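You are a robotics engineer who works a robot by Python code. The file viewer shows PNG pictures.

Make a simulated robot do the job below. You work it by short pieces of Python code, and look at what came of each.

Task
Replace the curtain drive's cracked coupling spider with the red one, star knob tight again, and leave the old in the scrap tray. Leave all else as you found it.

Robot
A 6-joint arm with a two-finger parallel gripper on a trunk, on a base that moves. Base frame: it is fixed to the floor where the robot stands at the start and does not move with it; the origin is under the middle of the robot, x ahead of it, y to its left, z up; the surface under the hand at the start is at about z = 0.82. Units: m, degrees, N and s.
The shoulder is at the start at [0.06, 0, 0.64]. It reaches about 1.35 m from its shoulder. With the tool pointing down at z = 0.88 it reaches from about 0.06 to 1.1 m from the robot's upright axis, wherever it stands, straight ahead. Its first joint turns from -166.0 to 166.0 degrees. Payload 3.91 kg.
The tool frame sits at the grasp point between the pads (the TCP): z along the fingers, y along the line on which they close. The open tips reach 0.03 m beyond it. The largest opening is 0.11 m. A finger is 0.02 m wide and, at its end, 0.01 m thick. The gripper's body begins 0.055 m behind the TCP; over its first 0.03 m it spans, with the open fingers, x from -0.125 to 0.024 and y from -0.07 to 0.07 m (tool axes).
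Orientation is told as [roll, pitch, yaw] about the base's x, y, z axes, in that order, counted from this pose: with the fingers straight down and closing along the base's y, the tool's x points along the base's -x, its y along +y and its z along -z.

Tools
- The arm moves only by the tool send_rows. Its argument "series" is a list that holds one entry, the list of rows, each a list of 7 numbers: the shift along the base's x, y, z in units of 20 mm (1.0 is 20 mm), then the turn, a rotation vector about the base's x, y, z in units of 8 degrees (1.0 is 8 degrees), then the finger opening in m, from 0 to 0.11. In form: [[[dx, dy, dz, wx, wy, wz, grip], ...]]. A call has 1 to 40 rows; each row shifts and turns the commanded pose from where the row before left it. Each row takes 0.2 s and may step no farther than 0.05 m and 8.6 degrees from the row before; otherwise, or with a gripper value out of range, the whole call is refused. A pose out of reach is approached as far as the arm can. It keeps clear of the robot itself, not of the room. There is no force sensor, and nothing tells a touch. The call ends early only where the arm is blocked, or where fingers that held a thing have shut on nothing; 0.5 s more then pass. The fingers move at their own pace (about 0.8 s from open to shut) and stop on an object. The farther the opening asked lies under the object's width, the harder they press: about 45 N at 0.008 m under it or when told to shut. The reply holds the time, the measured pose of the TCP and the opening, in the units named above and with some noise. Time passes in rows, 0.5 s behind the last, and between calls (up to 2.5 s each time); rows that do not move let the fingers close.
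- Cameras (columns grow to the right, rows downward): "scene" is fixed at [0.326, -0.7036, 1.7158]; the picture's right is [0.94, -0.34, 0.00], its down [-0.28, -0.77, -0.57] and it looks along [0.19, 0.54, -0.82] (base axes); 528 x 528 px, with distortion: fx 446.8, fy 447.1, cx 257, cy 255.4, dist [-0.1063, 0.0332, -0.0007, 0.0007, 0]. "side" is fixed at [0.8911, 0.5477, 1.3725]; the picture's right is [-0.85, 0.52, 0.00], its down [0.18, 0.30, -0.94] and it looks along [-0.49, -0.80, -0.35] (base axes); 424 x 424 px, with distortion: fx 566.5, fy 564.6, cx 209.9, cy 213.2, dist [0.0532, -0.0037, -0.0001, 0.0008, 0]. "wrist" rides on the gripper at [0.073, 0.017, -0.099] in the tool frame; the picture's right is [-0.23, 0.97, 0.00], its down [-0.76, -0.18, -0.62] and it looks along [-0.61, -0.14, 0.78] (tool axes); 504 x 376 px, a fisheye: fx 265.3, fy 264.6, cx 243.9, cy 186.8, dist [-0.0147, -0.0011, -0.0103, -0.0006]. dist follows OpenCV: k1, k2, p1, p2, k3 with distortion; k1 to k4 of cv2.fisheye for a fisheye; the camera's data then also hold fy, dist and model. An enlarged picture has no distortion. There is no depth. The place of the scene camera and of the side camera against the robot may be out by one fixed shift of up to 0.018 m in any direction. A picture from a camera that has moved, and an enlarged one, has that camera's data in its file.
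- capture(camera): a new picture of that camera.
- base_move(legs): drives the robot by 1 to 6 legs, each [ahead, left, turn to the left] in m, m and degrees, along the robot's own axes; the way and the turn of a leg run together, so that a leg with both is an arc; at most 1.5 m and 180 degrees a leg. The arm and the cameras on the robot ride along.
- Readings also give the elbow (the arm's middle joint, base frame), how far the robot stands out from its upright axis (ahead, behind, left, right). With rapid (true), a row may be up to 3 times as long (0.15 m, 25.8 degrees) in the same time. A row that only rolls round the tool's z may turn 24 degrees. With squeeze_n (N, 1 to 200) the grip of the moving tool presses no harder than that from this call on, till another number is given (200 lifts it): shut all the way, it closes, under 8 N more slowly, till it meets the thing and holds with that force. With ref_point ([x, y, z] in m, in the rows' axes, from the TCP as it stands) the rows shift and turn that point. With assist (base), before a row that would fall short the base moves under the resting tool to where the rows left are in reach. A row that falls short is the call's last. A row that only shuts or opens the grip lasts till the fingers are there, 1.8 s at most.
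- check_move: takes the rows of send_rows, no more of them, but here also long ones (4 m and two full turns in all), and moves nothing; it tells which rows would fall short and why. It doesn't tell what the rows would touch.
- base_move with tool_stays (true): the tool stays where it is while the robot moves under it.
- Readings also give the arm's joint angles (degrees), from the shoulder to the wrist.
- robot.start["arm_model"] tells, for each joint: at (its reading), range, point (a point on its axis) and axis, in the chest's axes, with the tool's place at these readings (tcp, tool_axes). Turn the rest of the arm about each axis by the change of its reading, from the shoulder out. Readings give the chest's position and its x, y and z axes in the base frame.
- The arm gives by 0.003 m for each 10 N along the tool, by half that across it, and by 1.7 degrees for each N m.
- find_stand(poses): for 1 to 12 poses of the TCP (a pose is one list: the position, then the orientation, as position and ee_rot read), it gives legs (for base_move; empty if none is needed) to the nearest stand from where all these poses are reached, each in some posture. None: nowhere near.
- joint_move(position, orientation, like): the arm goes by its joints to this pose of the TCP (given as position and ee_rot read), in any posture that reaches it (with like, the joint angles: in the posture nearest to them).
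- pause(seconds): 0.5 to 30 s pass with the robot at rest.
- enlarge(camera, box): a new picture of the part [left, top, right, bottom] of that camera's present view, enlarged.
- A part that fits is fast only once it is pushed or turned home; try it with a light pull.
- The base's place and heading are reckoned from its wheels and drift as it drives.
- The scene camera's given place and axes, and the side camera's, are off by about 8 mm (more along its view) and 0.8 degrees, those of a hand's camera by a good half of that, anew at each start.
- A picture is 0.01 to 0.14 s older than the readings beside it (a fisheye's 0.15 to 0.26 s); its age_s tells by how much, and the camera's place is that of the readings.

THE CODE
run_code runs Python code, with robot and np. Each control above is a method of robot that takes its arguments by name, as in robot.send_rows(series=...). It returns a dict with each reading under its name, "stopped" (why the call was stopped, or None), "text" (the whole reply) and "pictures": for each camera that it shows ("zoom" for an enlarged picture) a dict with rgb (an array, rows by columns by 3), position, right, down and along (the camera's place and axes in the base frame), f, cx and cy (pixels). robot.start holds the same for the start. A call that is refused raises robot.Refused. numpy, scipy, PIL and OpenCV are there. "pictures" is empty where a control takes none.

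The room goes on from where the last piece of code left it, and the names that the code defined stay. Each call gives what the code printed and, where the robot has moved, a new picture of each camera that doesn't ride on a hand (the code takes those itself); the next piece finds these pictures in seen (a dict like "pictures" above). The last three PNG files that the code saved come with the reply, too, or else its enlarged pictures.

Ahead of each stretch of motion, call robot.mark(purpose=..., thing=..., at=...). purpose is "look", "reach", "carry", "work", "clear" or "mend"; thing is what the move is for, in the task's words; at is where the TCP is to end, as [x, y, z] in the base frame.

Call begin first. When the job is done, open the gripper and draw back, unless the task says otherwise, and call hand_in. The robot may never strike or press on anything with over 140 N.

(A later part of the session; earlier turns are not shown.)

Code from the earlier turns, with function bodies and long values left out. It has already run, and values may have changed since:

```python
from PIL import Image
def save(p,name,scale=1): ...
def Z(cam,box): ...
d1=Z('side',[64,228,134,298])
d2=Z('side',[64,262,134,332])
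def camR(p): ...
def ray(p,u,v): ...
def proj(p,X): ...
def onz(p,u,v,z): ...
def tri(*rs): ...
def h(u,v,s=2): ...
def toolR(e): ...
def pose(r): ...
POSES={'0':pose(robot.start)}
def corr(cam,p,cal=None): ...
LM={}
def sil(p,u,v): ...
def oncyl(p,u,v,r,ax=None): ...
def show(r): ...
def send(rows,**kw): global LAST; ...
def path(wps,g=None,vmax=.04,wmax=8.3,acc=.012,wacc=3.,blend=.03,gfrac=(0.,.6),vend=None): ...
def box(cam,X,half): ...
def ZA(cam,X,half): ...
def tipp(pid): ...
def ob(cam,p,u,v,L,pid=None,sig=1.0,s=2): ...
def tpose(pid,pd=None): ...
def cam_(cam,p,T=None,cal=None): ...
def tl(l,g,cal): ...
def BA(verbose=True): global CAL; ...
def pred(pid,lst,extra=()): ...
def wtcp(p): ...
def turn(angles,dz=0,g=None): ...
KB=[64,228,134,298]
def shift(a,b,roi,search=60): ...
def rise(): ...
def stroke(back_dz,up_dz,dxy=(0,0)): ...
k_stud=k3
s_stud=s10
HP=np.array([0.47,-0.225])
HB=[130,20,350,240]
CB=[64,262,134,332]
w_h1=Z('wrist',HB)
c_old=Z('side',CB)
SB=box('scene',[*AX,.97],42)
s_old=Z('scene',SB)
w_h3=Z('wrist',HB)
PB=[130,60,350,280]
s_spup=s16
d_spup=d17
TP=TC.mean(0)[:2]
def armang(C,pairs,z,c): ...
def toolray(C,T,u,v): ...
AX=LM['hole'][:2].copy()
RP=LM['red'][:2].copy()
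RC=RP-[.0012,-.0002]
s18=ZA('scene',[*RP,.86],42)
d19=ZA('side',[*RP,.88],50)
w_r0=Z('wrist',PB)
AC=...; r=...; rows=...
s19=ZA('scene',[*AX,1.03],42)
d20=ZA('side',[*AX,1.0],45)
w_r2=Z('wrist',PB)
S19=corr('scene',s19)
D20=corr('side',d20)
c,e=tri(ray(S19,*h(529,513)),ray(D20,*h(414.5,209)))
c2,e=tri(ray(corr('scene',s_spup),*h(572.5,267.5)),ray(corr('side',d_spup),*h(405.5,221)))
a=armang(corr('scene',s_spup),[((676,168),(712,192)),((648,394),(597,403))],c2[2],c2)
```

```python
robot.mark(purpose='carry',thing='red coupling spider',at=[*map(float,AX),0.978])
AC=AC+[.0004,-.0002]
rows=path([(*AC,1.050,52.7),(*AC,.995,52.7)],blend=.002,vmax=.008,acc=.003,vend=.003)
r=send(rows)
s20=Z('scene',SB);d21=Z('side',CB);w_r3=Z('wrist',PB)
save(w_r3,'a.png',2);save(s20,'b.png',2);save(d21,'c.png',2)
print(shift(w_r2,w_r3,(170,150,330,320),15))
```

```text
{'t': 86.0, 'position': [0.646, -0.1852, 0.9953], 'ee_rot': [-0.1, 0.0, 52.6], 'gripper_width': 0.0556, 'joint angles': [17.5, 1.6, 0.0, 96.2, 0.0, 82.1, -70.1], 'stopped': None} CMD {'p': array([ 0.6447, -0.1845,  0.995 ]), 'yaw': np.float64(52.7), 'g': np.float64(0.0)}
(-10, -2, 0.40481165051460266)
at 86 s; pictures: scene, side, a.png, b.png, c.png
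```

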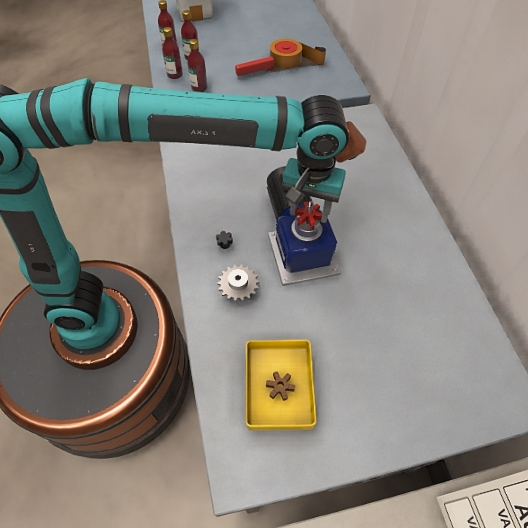

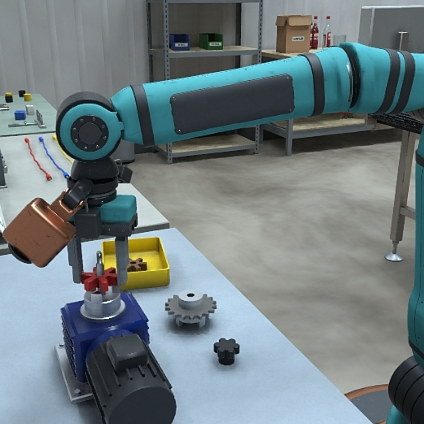

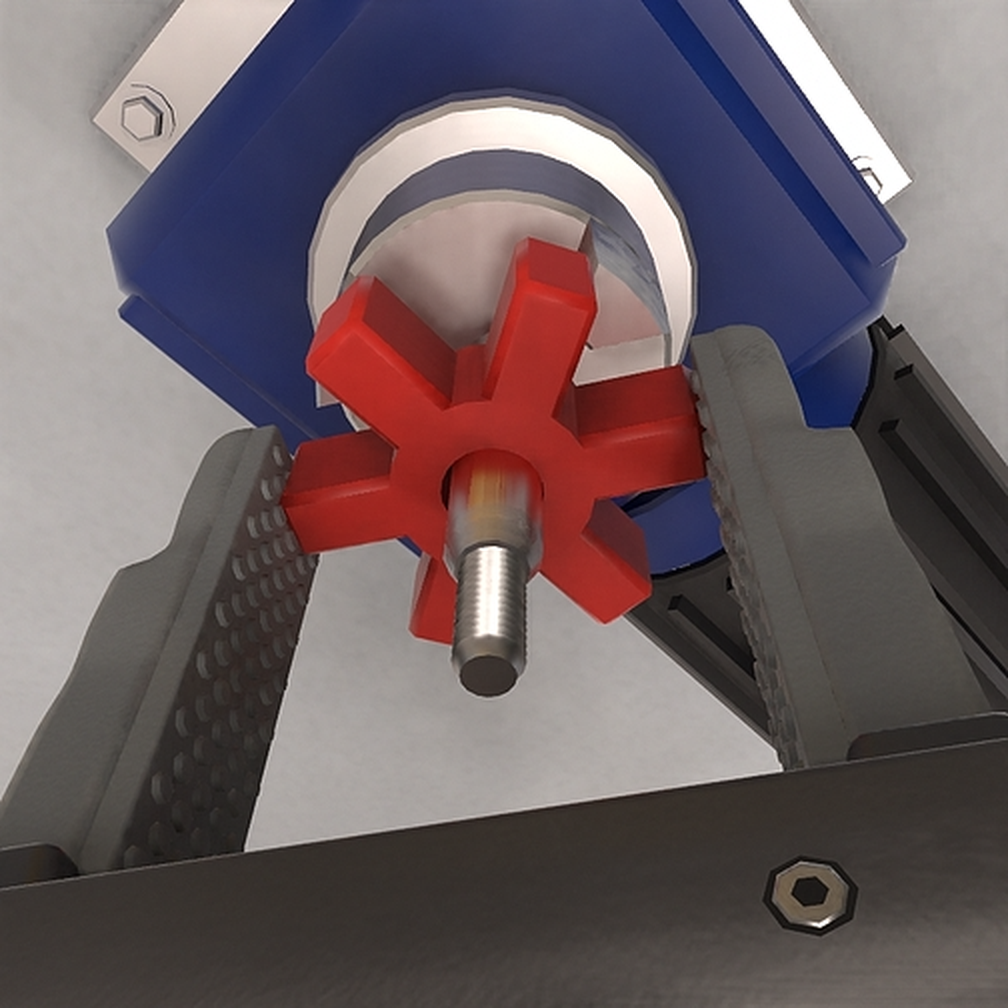

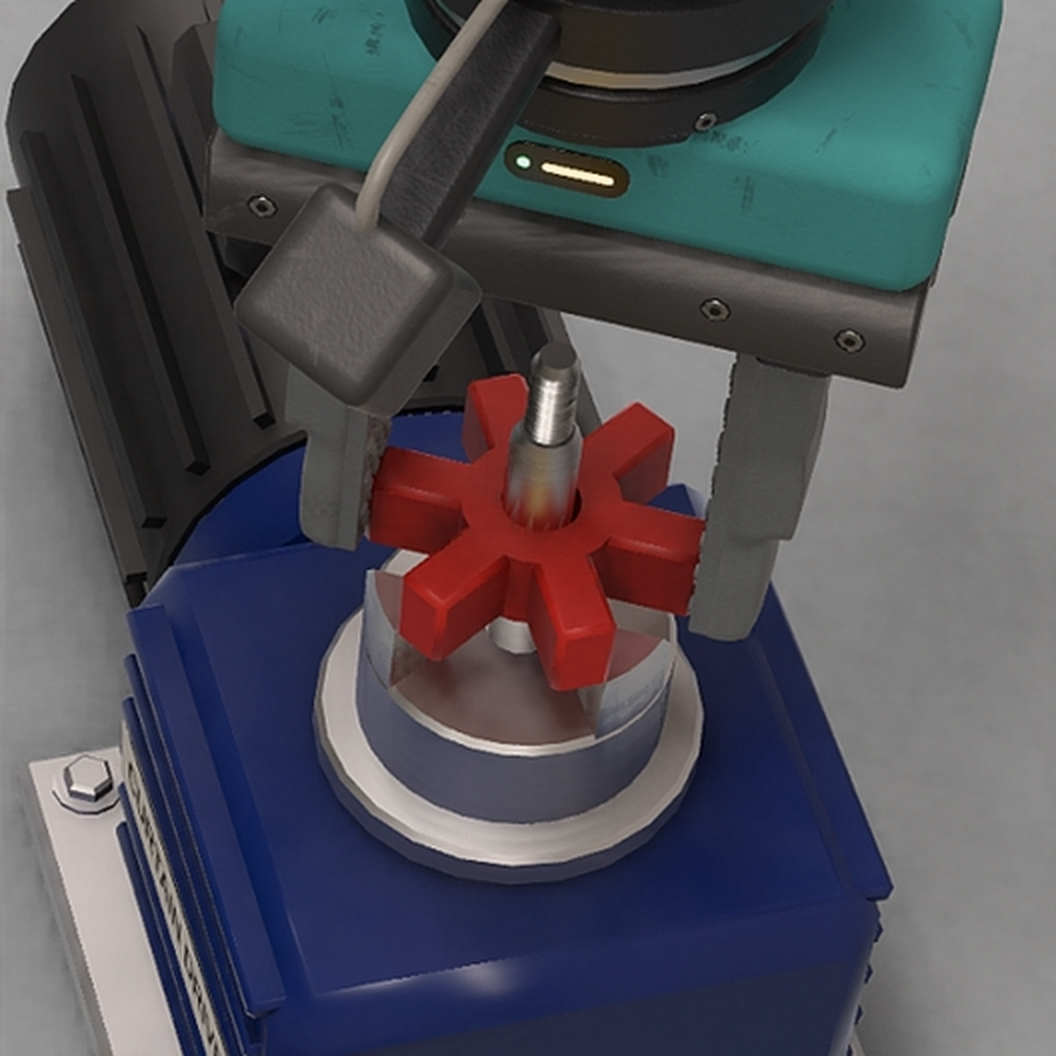

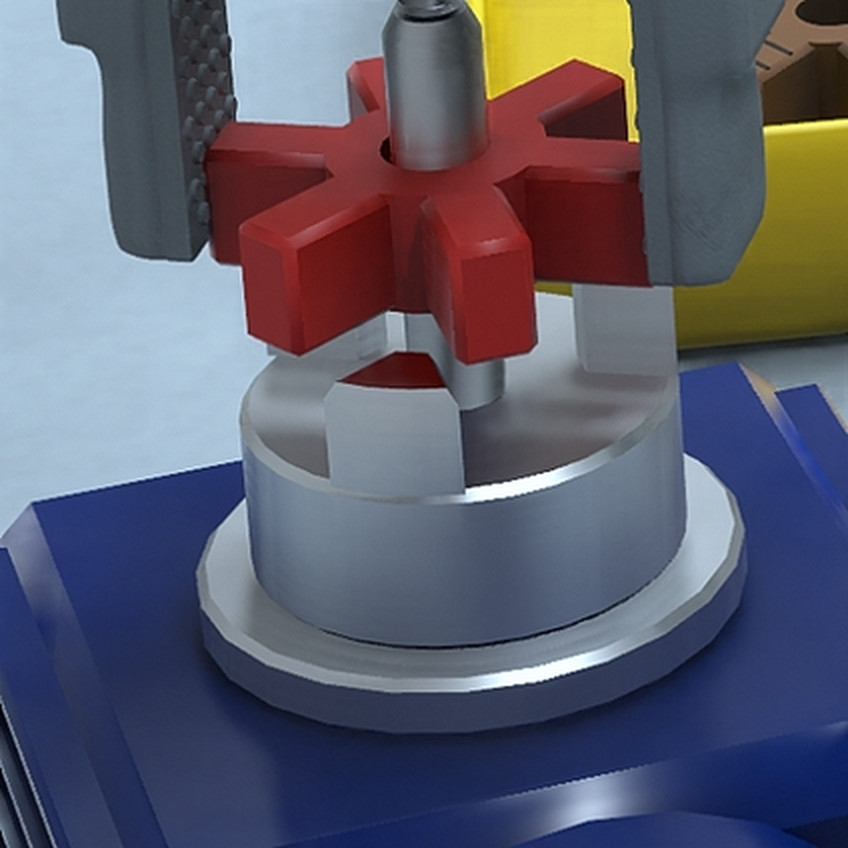

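```python
robot.mark(purpose='work',thing='red coupling spider',at=[*map(float,AX),0.978])
AC=AC+[-.0003,.0001]
r=send(path([(*AC,.9745,52.8)],vmax=.004,acc=.002,vend=.0015))
s21=Z('scene',SB);d22=Z('side',CB);w_r4=Z('wrist',PB)
save(w_r4,'a.png',2)
Image.fromarray(np.hstack([c_old['rgb'],d22['rgb']])).resize((1696,848),Image.LANCZOS).save('b.png')
Image.fromarray(np.hstack([s_old['rgb'][150:450,120:420],s21['rgb'][150:450,120:420]])).resize((1800,900),Image.LANCZOS).save('c.png')
```

```text
{'t': 87.8, 'position': [0.6441, -0.1846, 0.9778], 'ee_rot': [0.1, 0.0, 53.1], 'gripper_width': 0.0556, 'joint angles': [17.5, 1.7, 0.0, 97.9, 0.0, 80.3, -70.6], 'stopped': None} CMD {'p': array([ 0.6444, -0.1844,  0.9745]), 'yaw': np.float64(52.8), 'g': np.float64(0.0)}
at 88 s; pictures: scene, side, a.png, b.png, c.png
```

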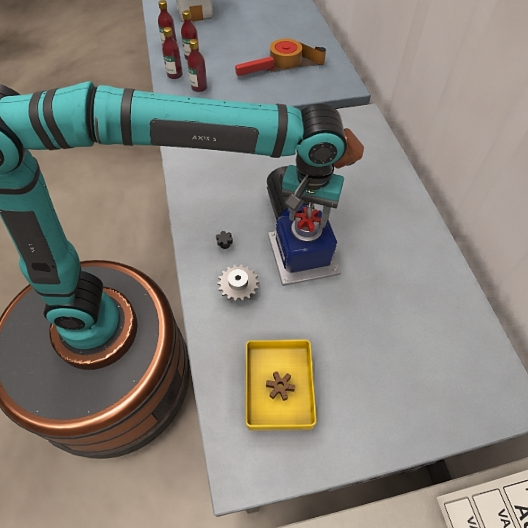

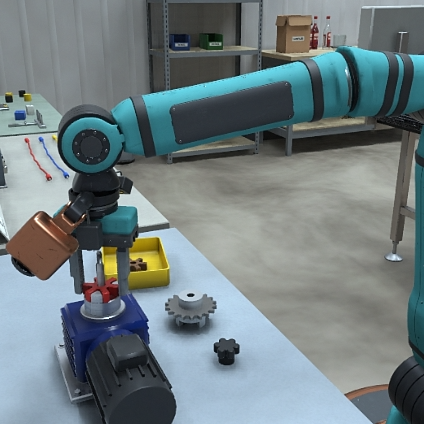

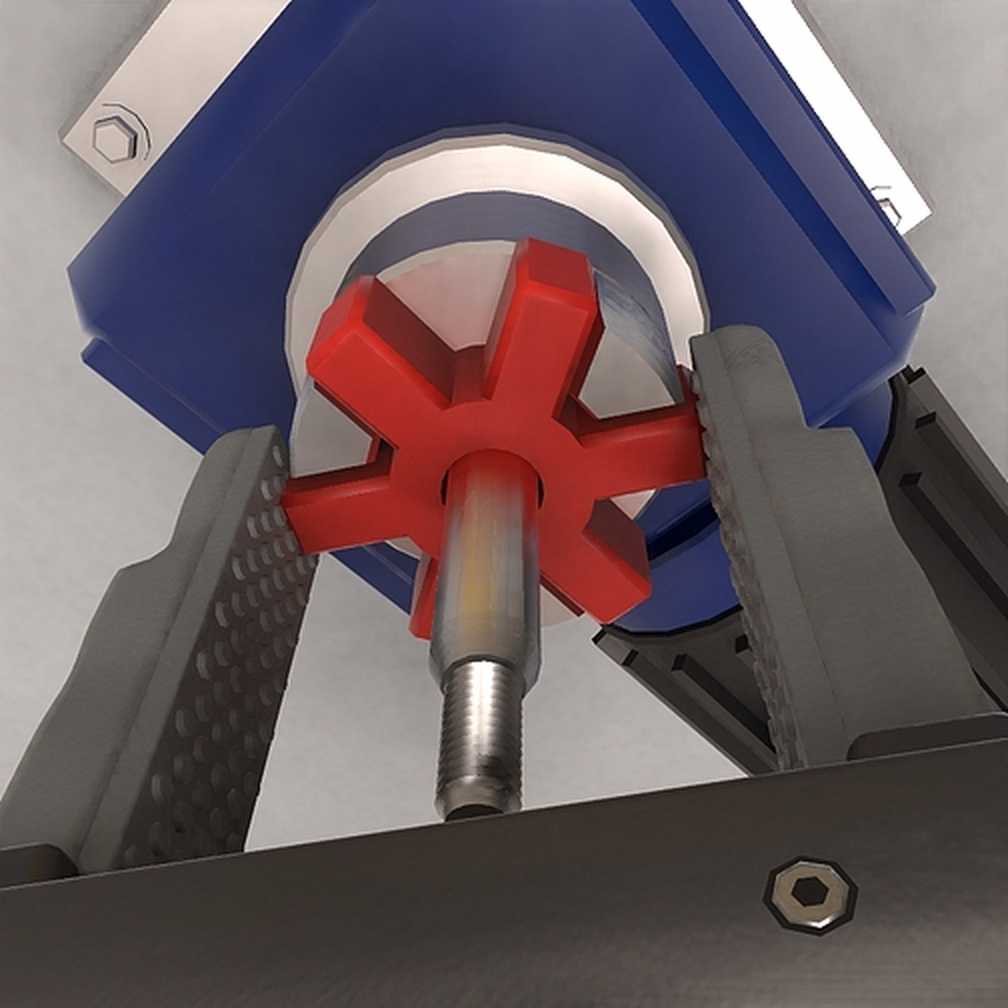

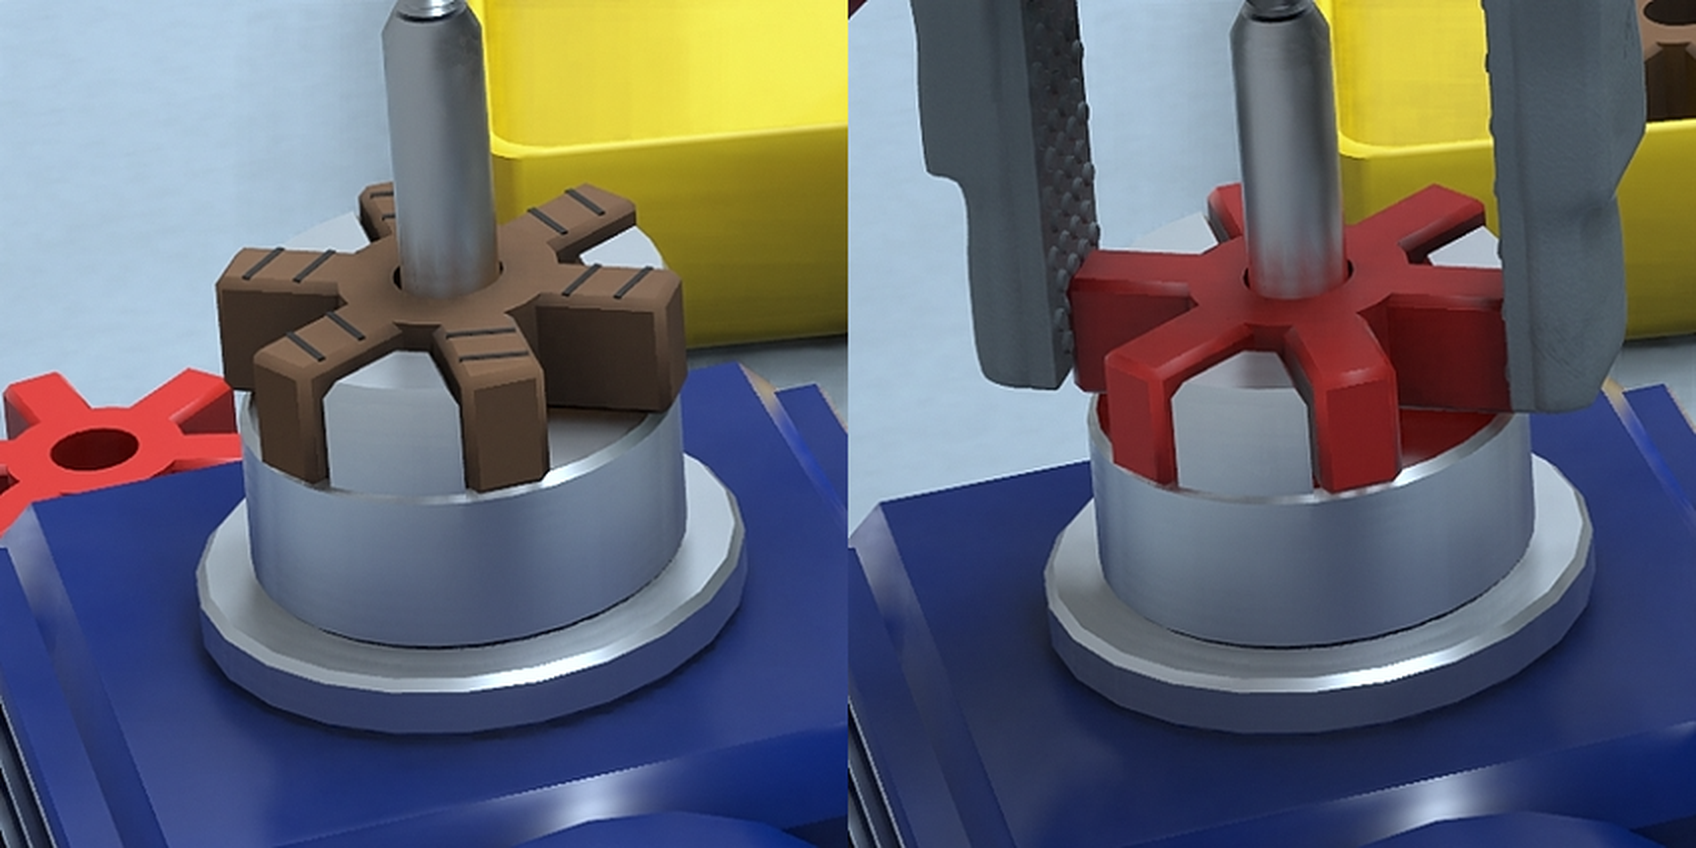

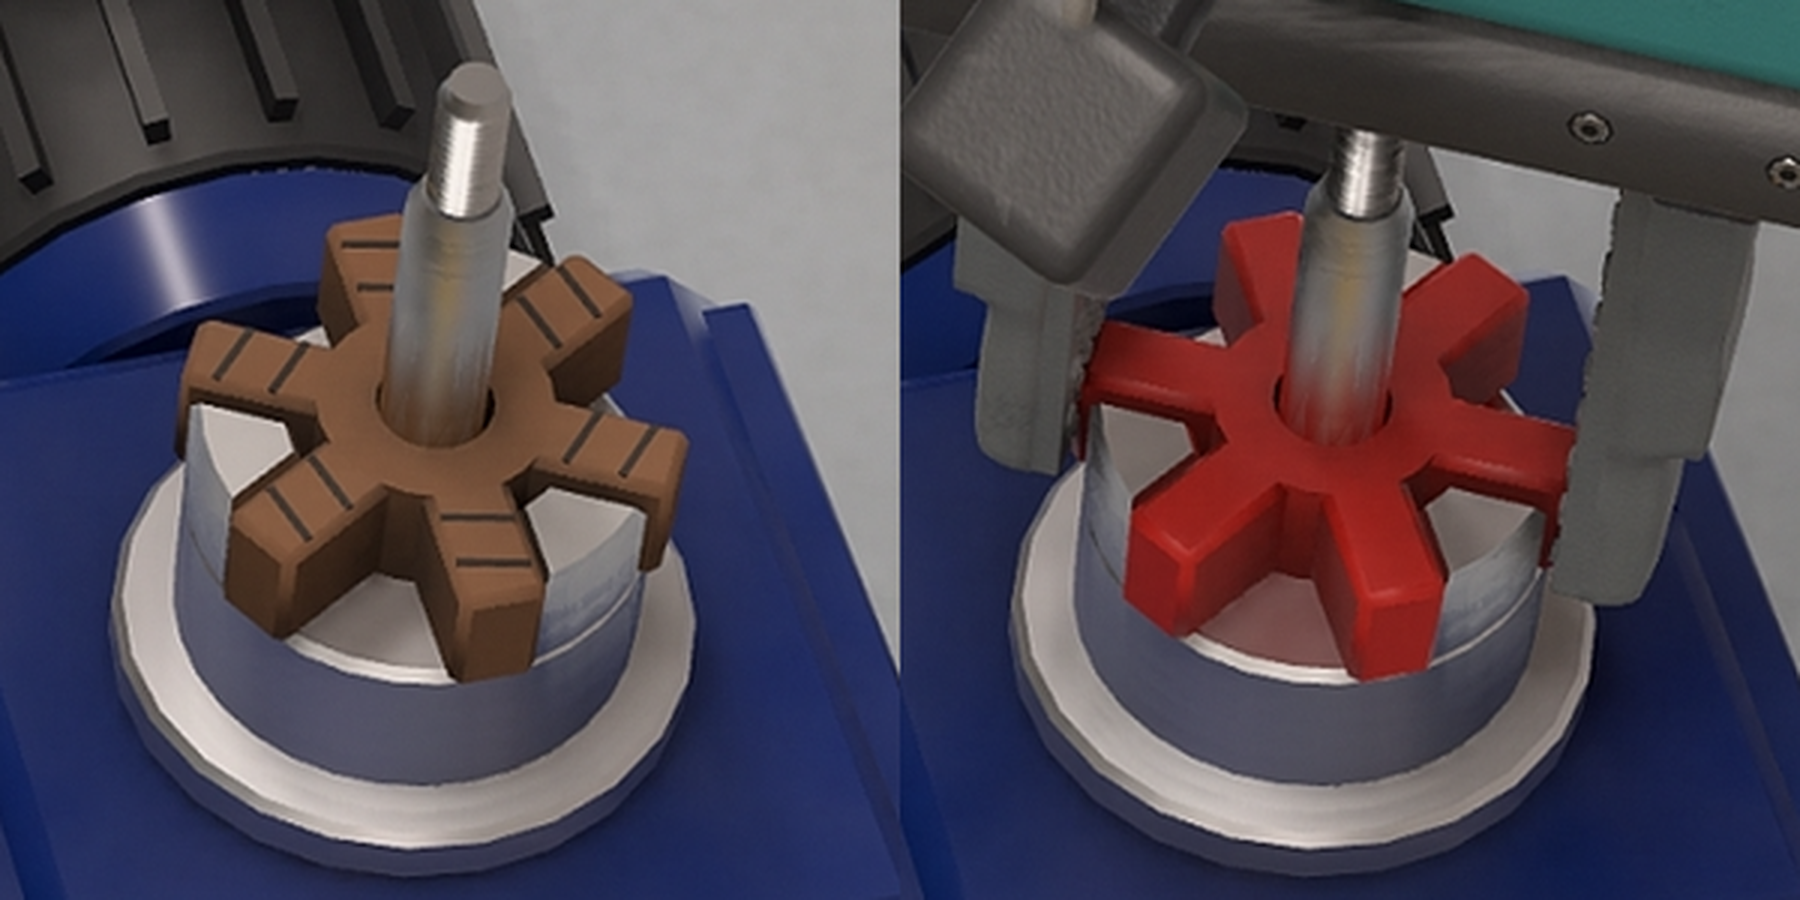

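```python
robot.mark(purpose='clear',thing='red coupling spider',at=[*map(float,AX),1.06])
r=send([[0,0,.15,0,0,0,0],[0,0,0,0,0,0,.074]])
robot.mark(purpose='reach',thing='sprocket hub of the coupling',at=[*map(float,HP),0.889])
rows=path([(*AC,1.085,52.8),(*HP,1.085,105),(*HP,.99,112.5),(*HP,.8888,112.5)],blend=[.035,.09,.01],vend=.005,acc=.009)
print(len(rows),robot.check_move(series=[rows])['text'])
r=send(rows)
POSES['15']=pose(r)
w_h4=Z('wrist',HB);print('hub vs. when released',shift(w_h3,w_h4,(120,140,380,260),15))
c_red=Z('side',CB);d23=ZA('side',[*HP,.89],50)
save(w_h4,'a.png',2);save(c_red,'b.png',2);save(d23,'c.png',2)
```

```text
{'t': 88.5, 'position': [0.6442, -0.185, 0.9774], 'ee_rot': [0.2, 0.0, 53.1], 'gripper_width': 0.0737, 'joint angles': [17.6, 1.7, 0.0, 97.9, 0.1, 80.3, -70.7], 'stopped': None} CMD {'p': array([ 0.6444, -0.1844,  0.9775]), 'yaw': np.float64(52.8), 'g': np.float64(0.074)}
19 every row is in reach
{'t': 92.7, 'position': [0.4697, -0.226, 0.8884], 'ee_rot': [0.3, 0.2, 112.7], 'gripper_width': 0.0737, 'joint angles': [28.7, -10.8, 0.0, 119.9, -0.2, 70.8, -141.2], 'stopped': None} CMD {'p': array([ 0.47  , -0.225 ,  0.8888]), 'yaw': np.float64(112.5), 'g': np.float64(0.074)}
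hub vs. when released (-1.5, 1.7, 0.953)
at 93 s; pictures: scene, side, a.png, b.png, c.png
```

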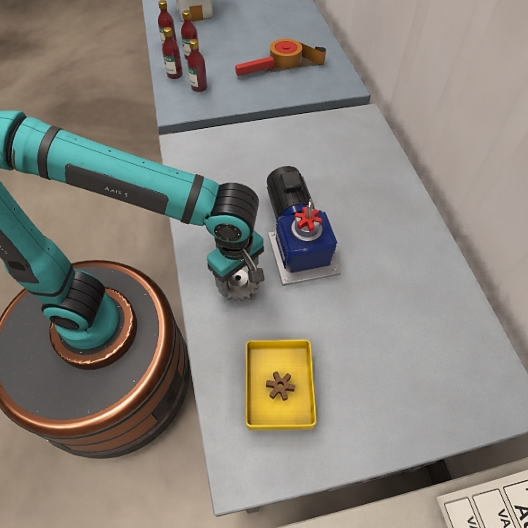

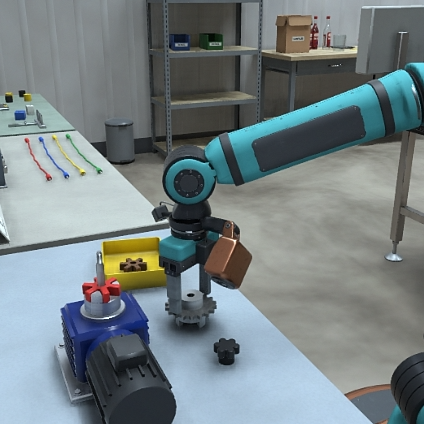

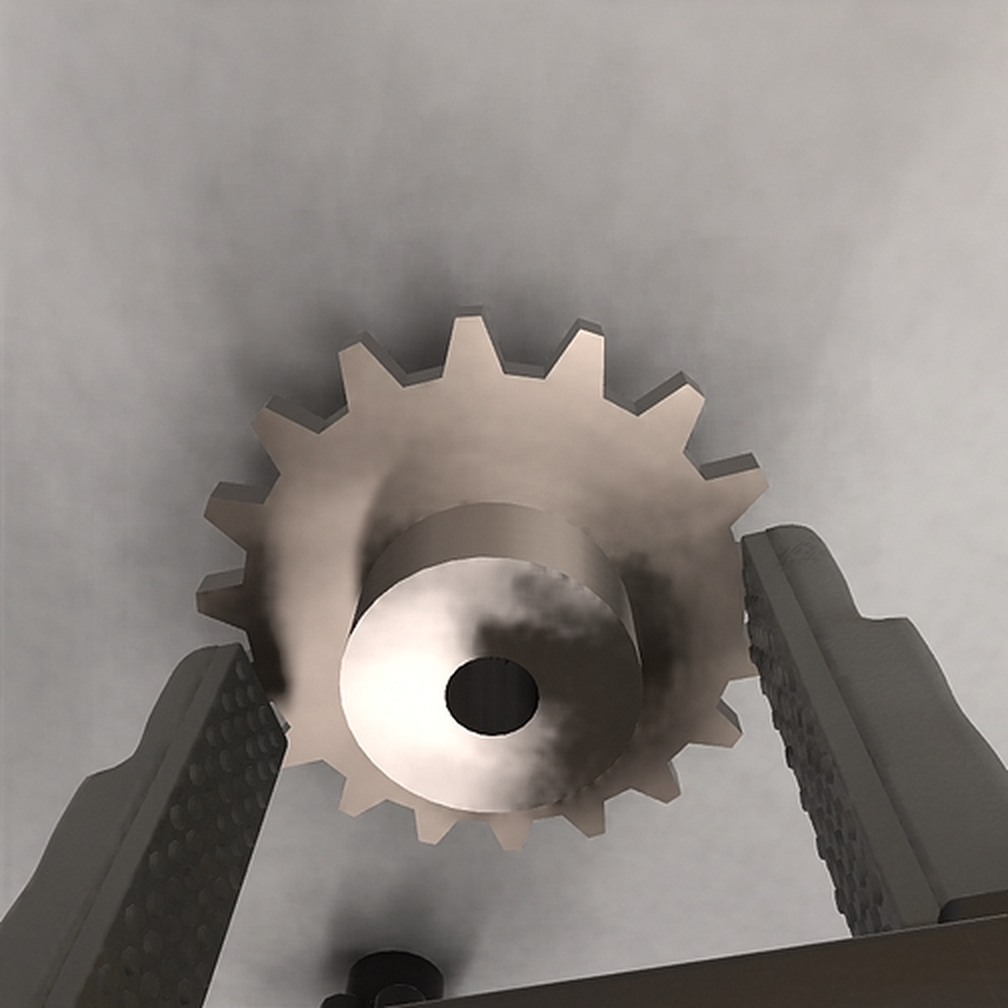

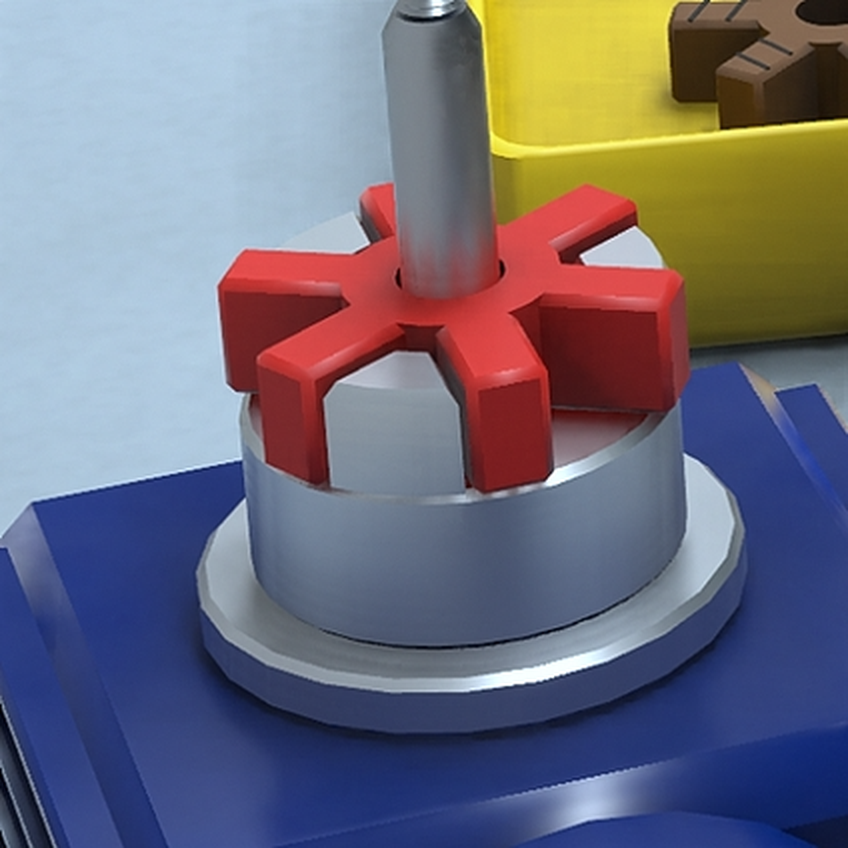

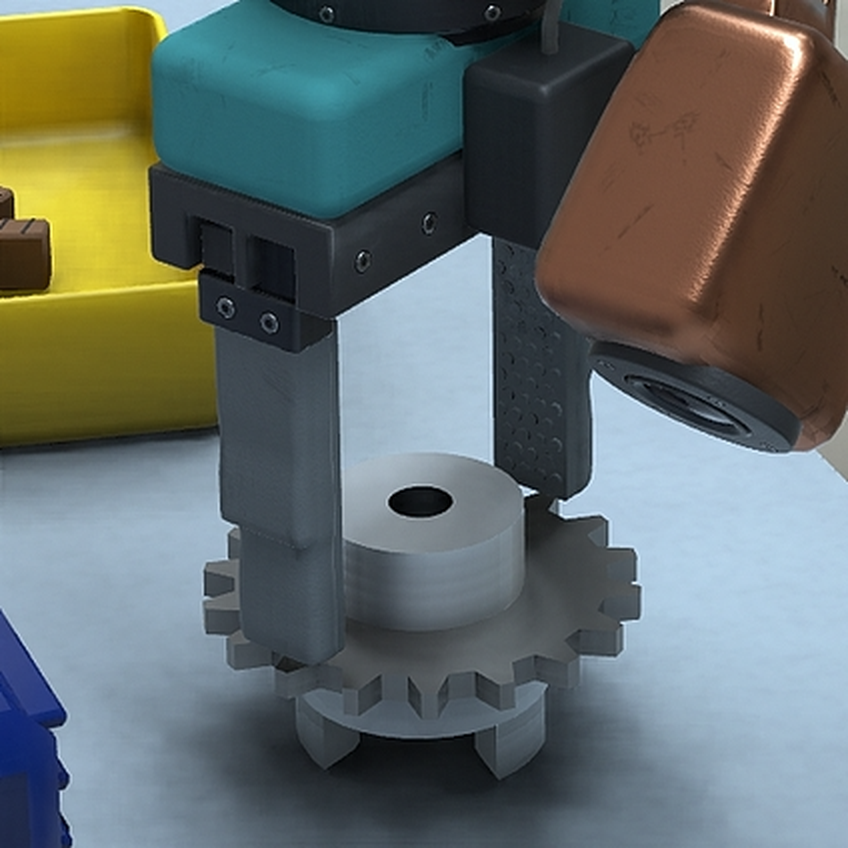

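```python
robot.mark(purpose='reach',thing='sprocket hub of the coupling',at=[*map(float,HP),0.888])
r=send([[0,0,-.04,0,0,0,.052],[0,0,0,0,0,0,0]])
if .039<r['gripper_width']<.044:
    AC=np.array([0.6447,-0.1845])
    robot.mark(purpose='carry',thing='sprocket hub of the coupling',at=[*map(float,AX),1.015])
    rows=path([(*HP,1.112,112.5),(*AC,1.112,112.6),(*AC,1.088,112.6)],blend=[.07,.024],vend=.005,acc=.009)
    print(len(rows),robot.check_move(series=[rows])['text'])
    r=send(rows)
POSES['16']=pose(r)
w_h5=Z('wrist',HB);print('hub in hand vs before',shift(w_h1,w_h5,(200,250,300,400),15))
s22=ZA('scene',[*AX,1.03],42);d24=ZA('side',[*AX,1.015],50)
save(w_h5,'a.png',2);save(s22,'b.png',2);save(d24,'c.png',2)
```

```text
{'t': 93.9, 'position': [0.4698, -0.2262, 0.8883], 'ee_rot': [0.3, 0.0, 112.6], 'gripper_width': 0.0412, 'joint angles': [28.7, -10.7, 0.0, 119.8, -0.3, 71.0, -141.2], 'stopped': None} CMD {'p': array([ 0.47 , -0.225,  0.888]), 'yaw': np.float64(112.5), 'g': np.float64(0.0)}
16 every row is in reach
{'t': 97.5, 'position': [0.646, -0.1867, 1.087], 'ee_rot': [-0.1, -0.1, 112.5], 'gripper_width': 0.0412, 'joint angles': [17.7, 1.8, 0.0, 86.3, 0.2, 91.6, -130.2], 'stopped': None} CMD {'p': array([ 0.6447, -0.1845,  1.088 ]), 'yaw': np.float64(112.6), 'g': np.float64(0.0)}
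hub in hand vs before (0.79, 2.61, 0.97)
at 97 s; pictures: scene, side, a.png, b.png, c.png
```

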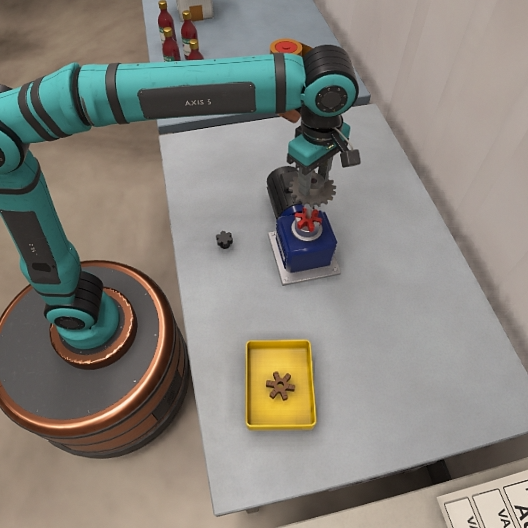

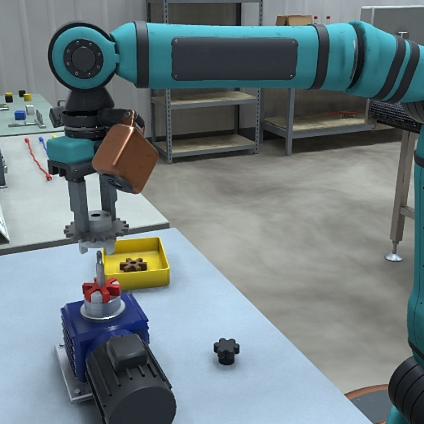

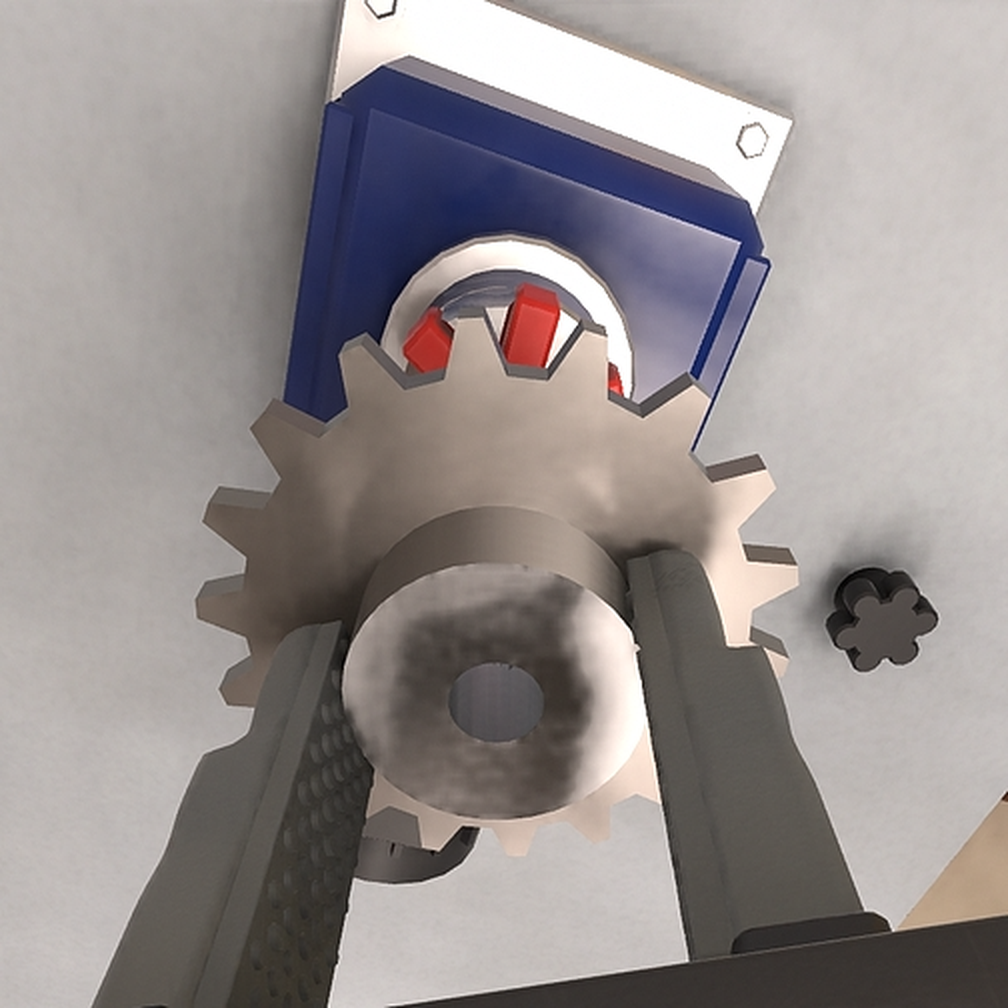

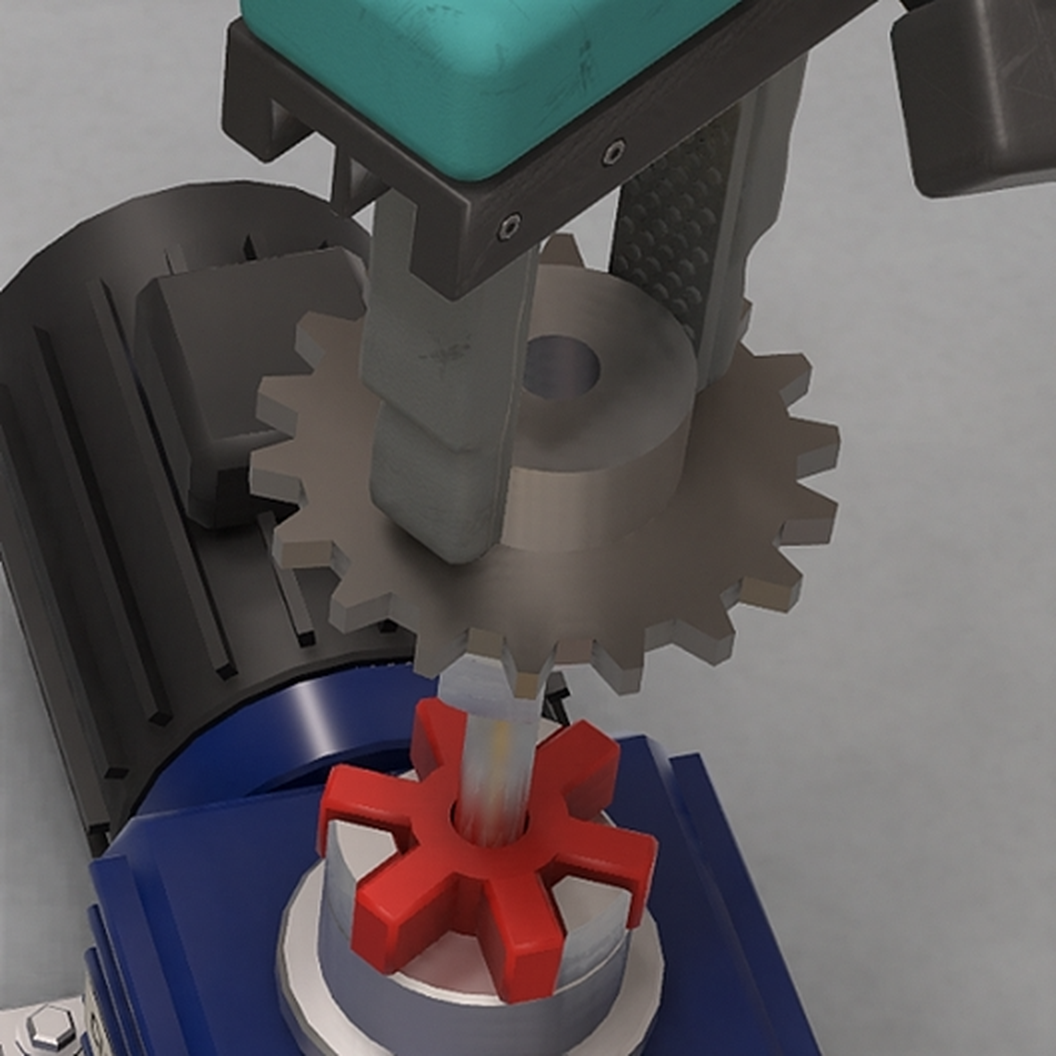

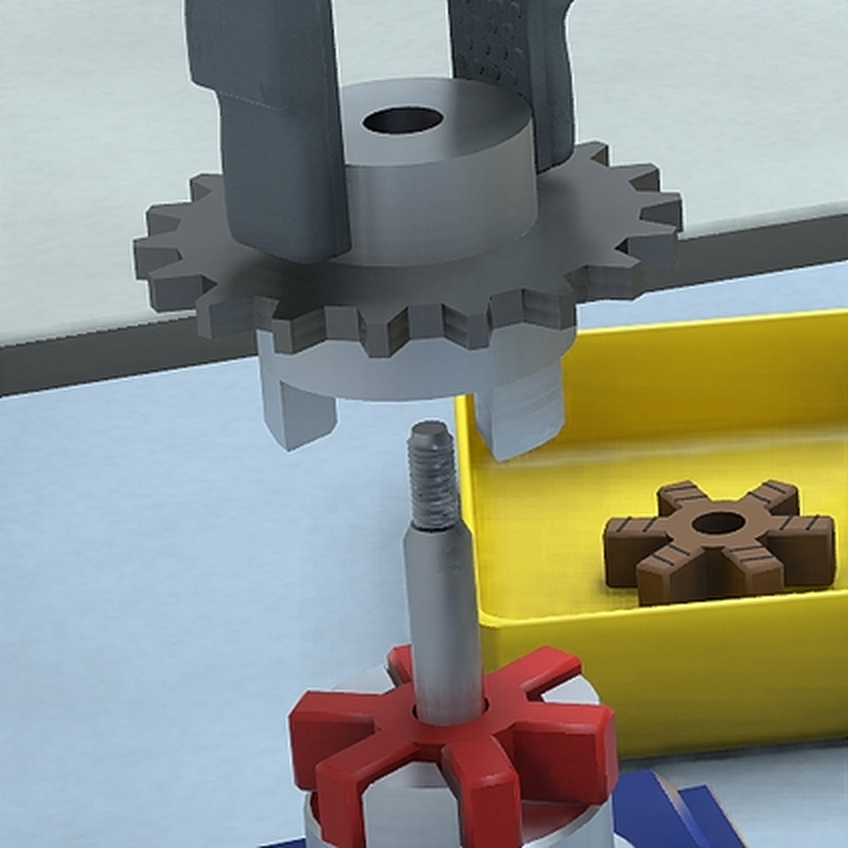

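```python
S22=corr('scene',s22);D24=corr('side',d24)
c,e=tri(ray(S22,*h(557.5,368)),ray(D24,*h(403,119.5)));print('bore',c,e,'off',c[:2]-LM['hole'][:2])
def teeth(C,pts,c):
    X=np.array([onz(C,*h(*q),c[2]-.0178) for q in pts]);d=X[:,:2]-c[:2]
    a=np.degrees(np.arctan2(d[:,1],d[:,0]));return (a+10)%20-10,np.hypot(*d.T)
a0,r0=teeth(corr('scene',s_stud),[(234,674),(225,748),(247,817),(773,729),(771,799),(749,655),(690,592),(275,608)],LM['hole']);print(a0,a0.mean(),r0)
a1,r1=teeth(S22,[(260,385),(250,461),(274,533),(838,433),(835,507),(808,361),(302,316)],c);print(a1,a1.mean(),r1)
AXs=AX;AX=c[:2]
print('body sil',sil(D24,257,338),sil(D24,577,325),'boss',sil(D24,532,115));AX=AXs
print('jaws',[oncyl(D24,*q,.0262,c[:2]) for q in [(494,440),(564,405),(281,425)]])
print('jaws at start',[oncyl(corr('side',d2),*q,.0262) for q in [(552,410),(654,370),(259,410)]])
```

```text
bore [ 0.6454 -0.1861  1.0712] [0.0, 0.0] off [ 0.     -0.0011]
[3.1101 3.2529 1.8899 1.4693 2.5175 1.9676 2.5751 2.6845] 2.4333698942991617 [0.0459 0.0461 0.0463 0.0453 0.0457 0.046  0.046  0.0459]
[3.1742 3.2772 2.1047 3.5611 4.0913 3.051  2.6632] 3.1318230348846976 [0.0459 0.0462 0.0464 0.0457 0.0454 0.0461 0.0462]
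body sil (0.0271, 1.0339) (0.0267, 1.0314) boss (0.0215, 1.0704)
jaws [(95.7, 1.0214), (133.6, 1.0215), (4.2, 1.0216)]
jaws at start [(95.4, 0.9528), (135.6, 0.95), (4.6, 0.9497)]
at 97 s; pictures: none, as the robot has not moved
```

```python
robot.mark(purpose='carry',thing='sprocket hub of the coupling',at=[*map(float,AX),1.015])
AC=AC+[-.0002,.0008]
rows=path([(*AC,1.078,112.4),(*AC,1.034,112.4)],blend=.002,vmax=.007,acc=.003,vend=.003)
r=send(rows)
s23=ZA('scene',[*AX,1.0],42);d25=ZA('side',[*AX,.98],38);w_h6=Z('wrist',HB)
save(w_h6,'a.png',2);save(s23,'b.png',2);save(d25,'c.png',2)
```

```text
{'t': 99.8, 'position': [0.6461, -0.1866, 1.033], 'ee_rot': [-0.1, -0.1, 112.5], 'gripper_width': 0.0412, 'joint angles': [17.7, 1.4, 0.0, 92.4, 0.2, 86.0, -130.2], 'stopped': None} CMD {'p': array([ 0.6445, -0.1837,  1.034 ]), 'yaw': np.float64(112.4), 'g': np.float64(0.0)}
at 100 s; pictures: scene, side, a.png, b.png, c.png
```

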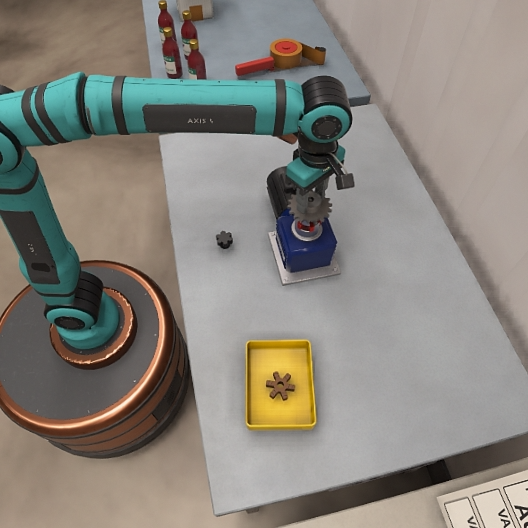

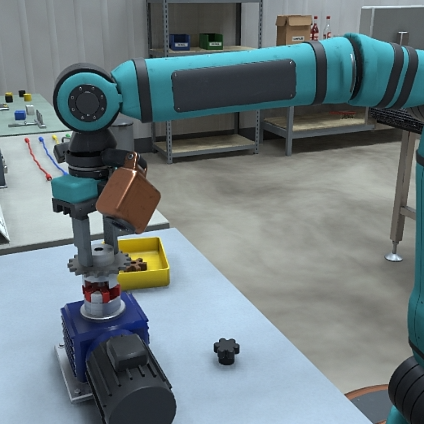

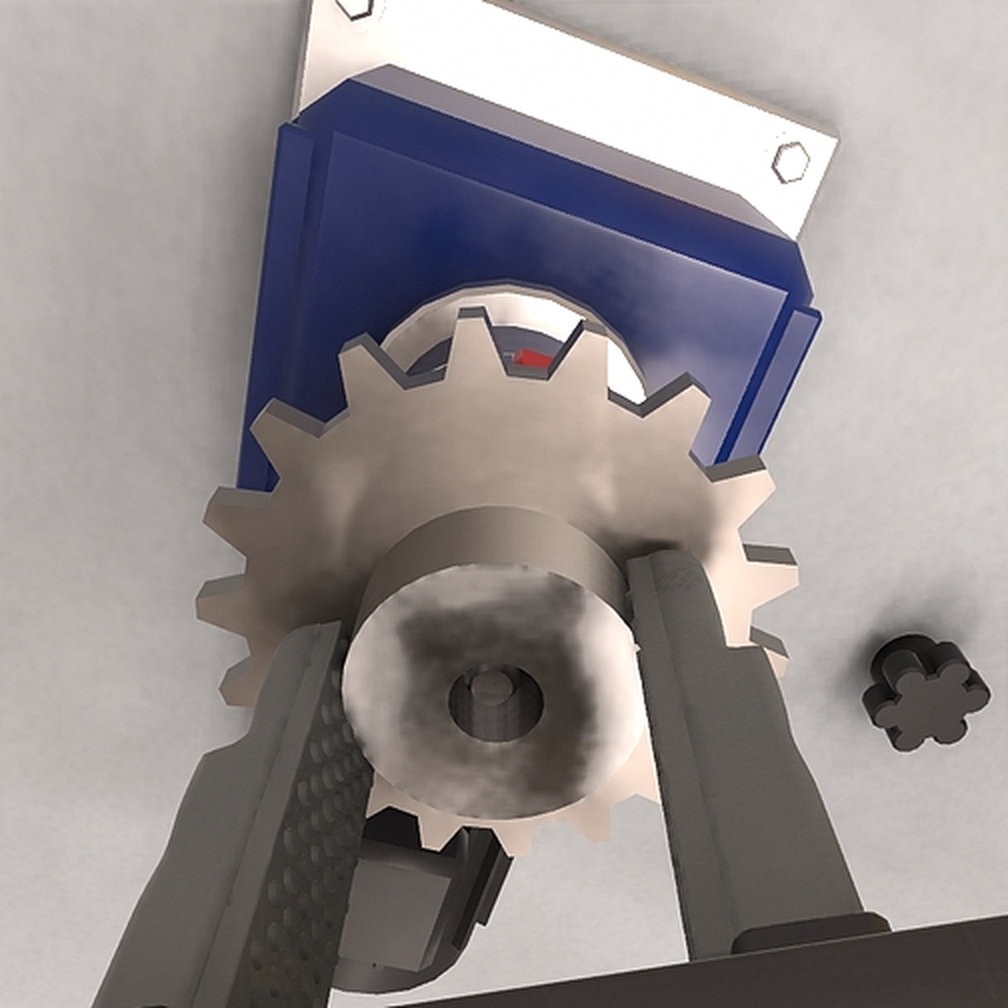

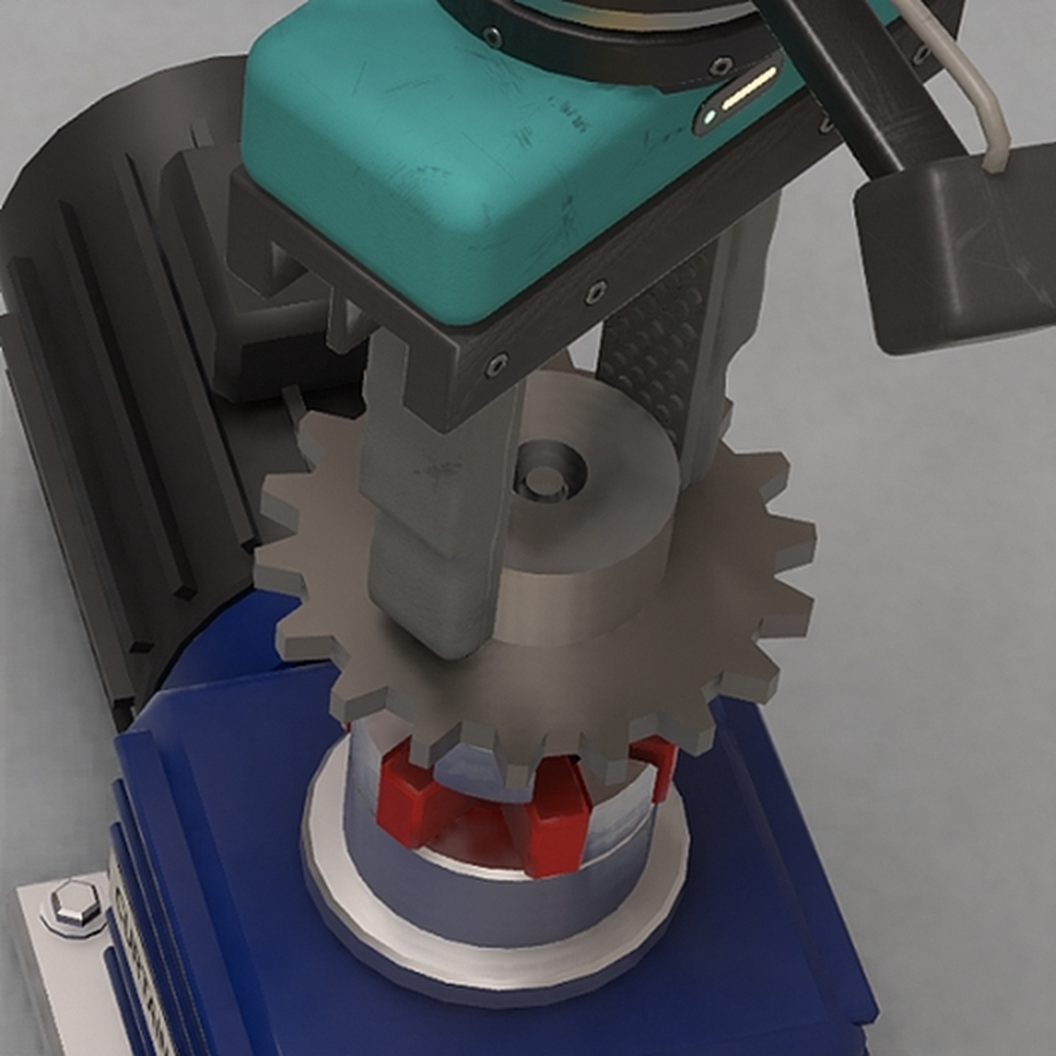

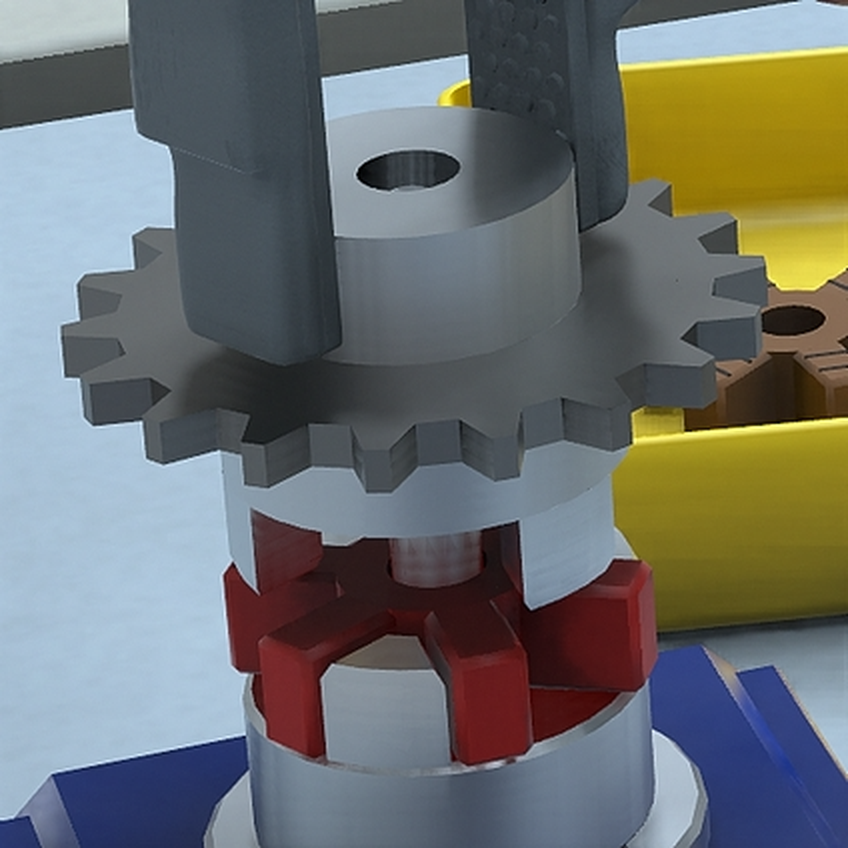

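```python
c,e=tri(ray(corr('scene',s23),*h(546.5,471)),ray(corr('side',d25),*h(408,171)));print('bore',c,e,'off',c[:2]-LM['hole'][:2])
robot.mark(purpose='work',thing='sprocket hub of the coupling',at=[*map(float,AX),1.016])
zs=1.034-(c[2]-LM['hole'][2]);print(zs)
r=send(path([(*AC,zs-.0035,112.4)],vmax=.004,acc=.002,vend=.0015))
k4=Z('side',KB);c4=Z('side',CB);w_h7=Z('wrist',HB)
print('sprocket vs start',shift(d1,k4,(30,280,400,380),20))
save(w_h7,'a.png',2)
Image.fromarray(np.hstack([k_stud['rgb'],k4['rgb']])).resize((1696,848),Image.LANCZOS).save('b.png')
Image.fromarray(np.hstack([d2['rgb'],c4['rgb']])).resize((1696,848),Image.LANCZOS).save('c.png')
```

```text
bore [ 0.645  -0.1855  1.0177] [0.0, 0.0] off [-0.0004 -0.0005]
1.0162259317198252
{'t': 101.4, 'position': [0.6455, -0.1852, 1.0153], 'ee_rot': [-0.1, 0.0, 112.5], 'gripper_width': 0.0412, 'joint angles': [17.6, 1.4, 0.0, 94.2, 0.1, 84.1, -130.2], 'stopped': None} CMD {'p': array([ 0.6445, -0.1837,  1.0127]), 'yaw': np.float64(112.4), 'g': np.float64(0.0)}
sprocket vs start (1.84, -1.37, 0.852)
at 101 s; pictures: scene, side, a.png, b.png, c.png
```

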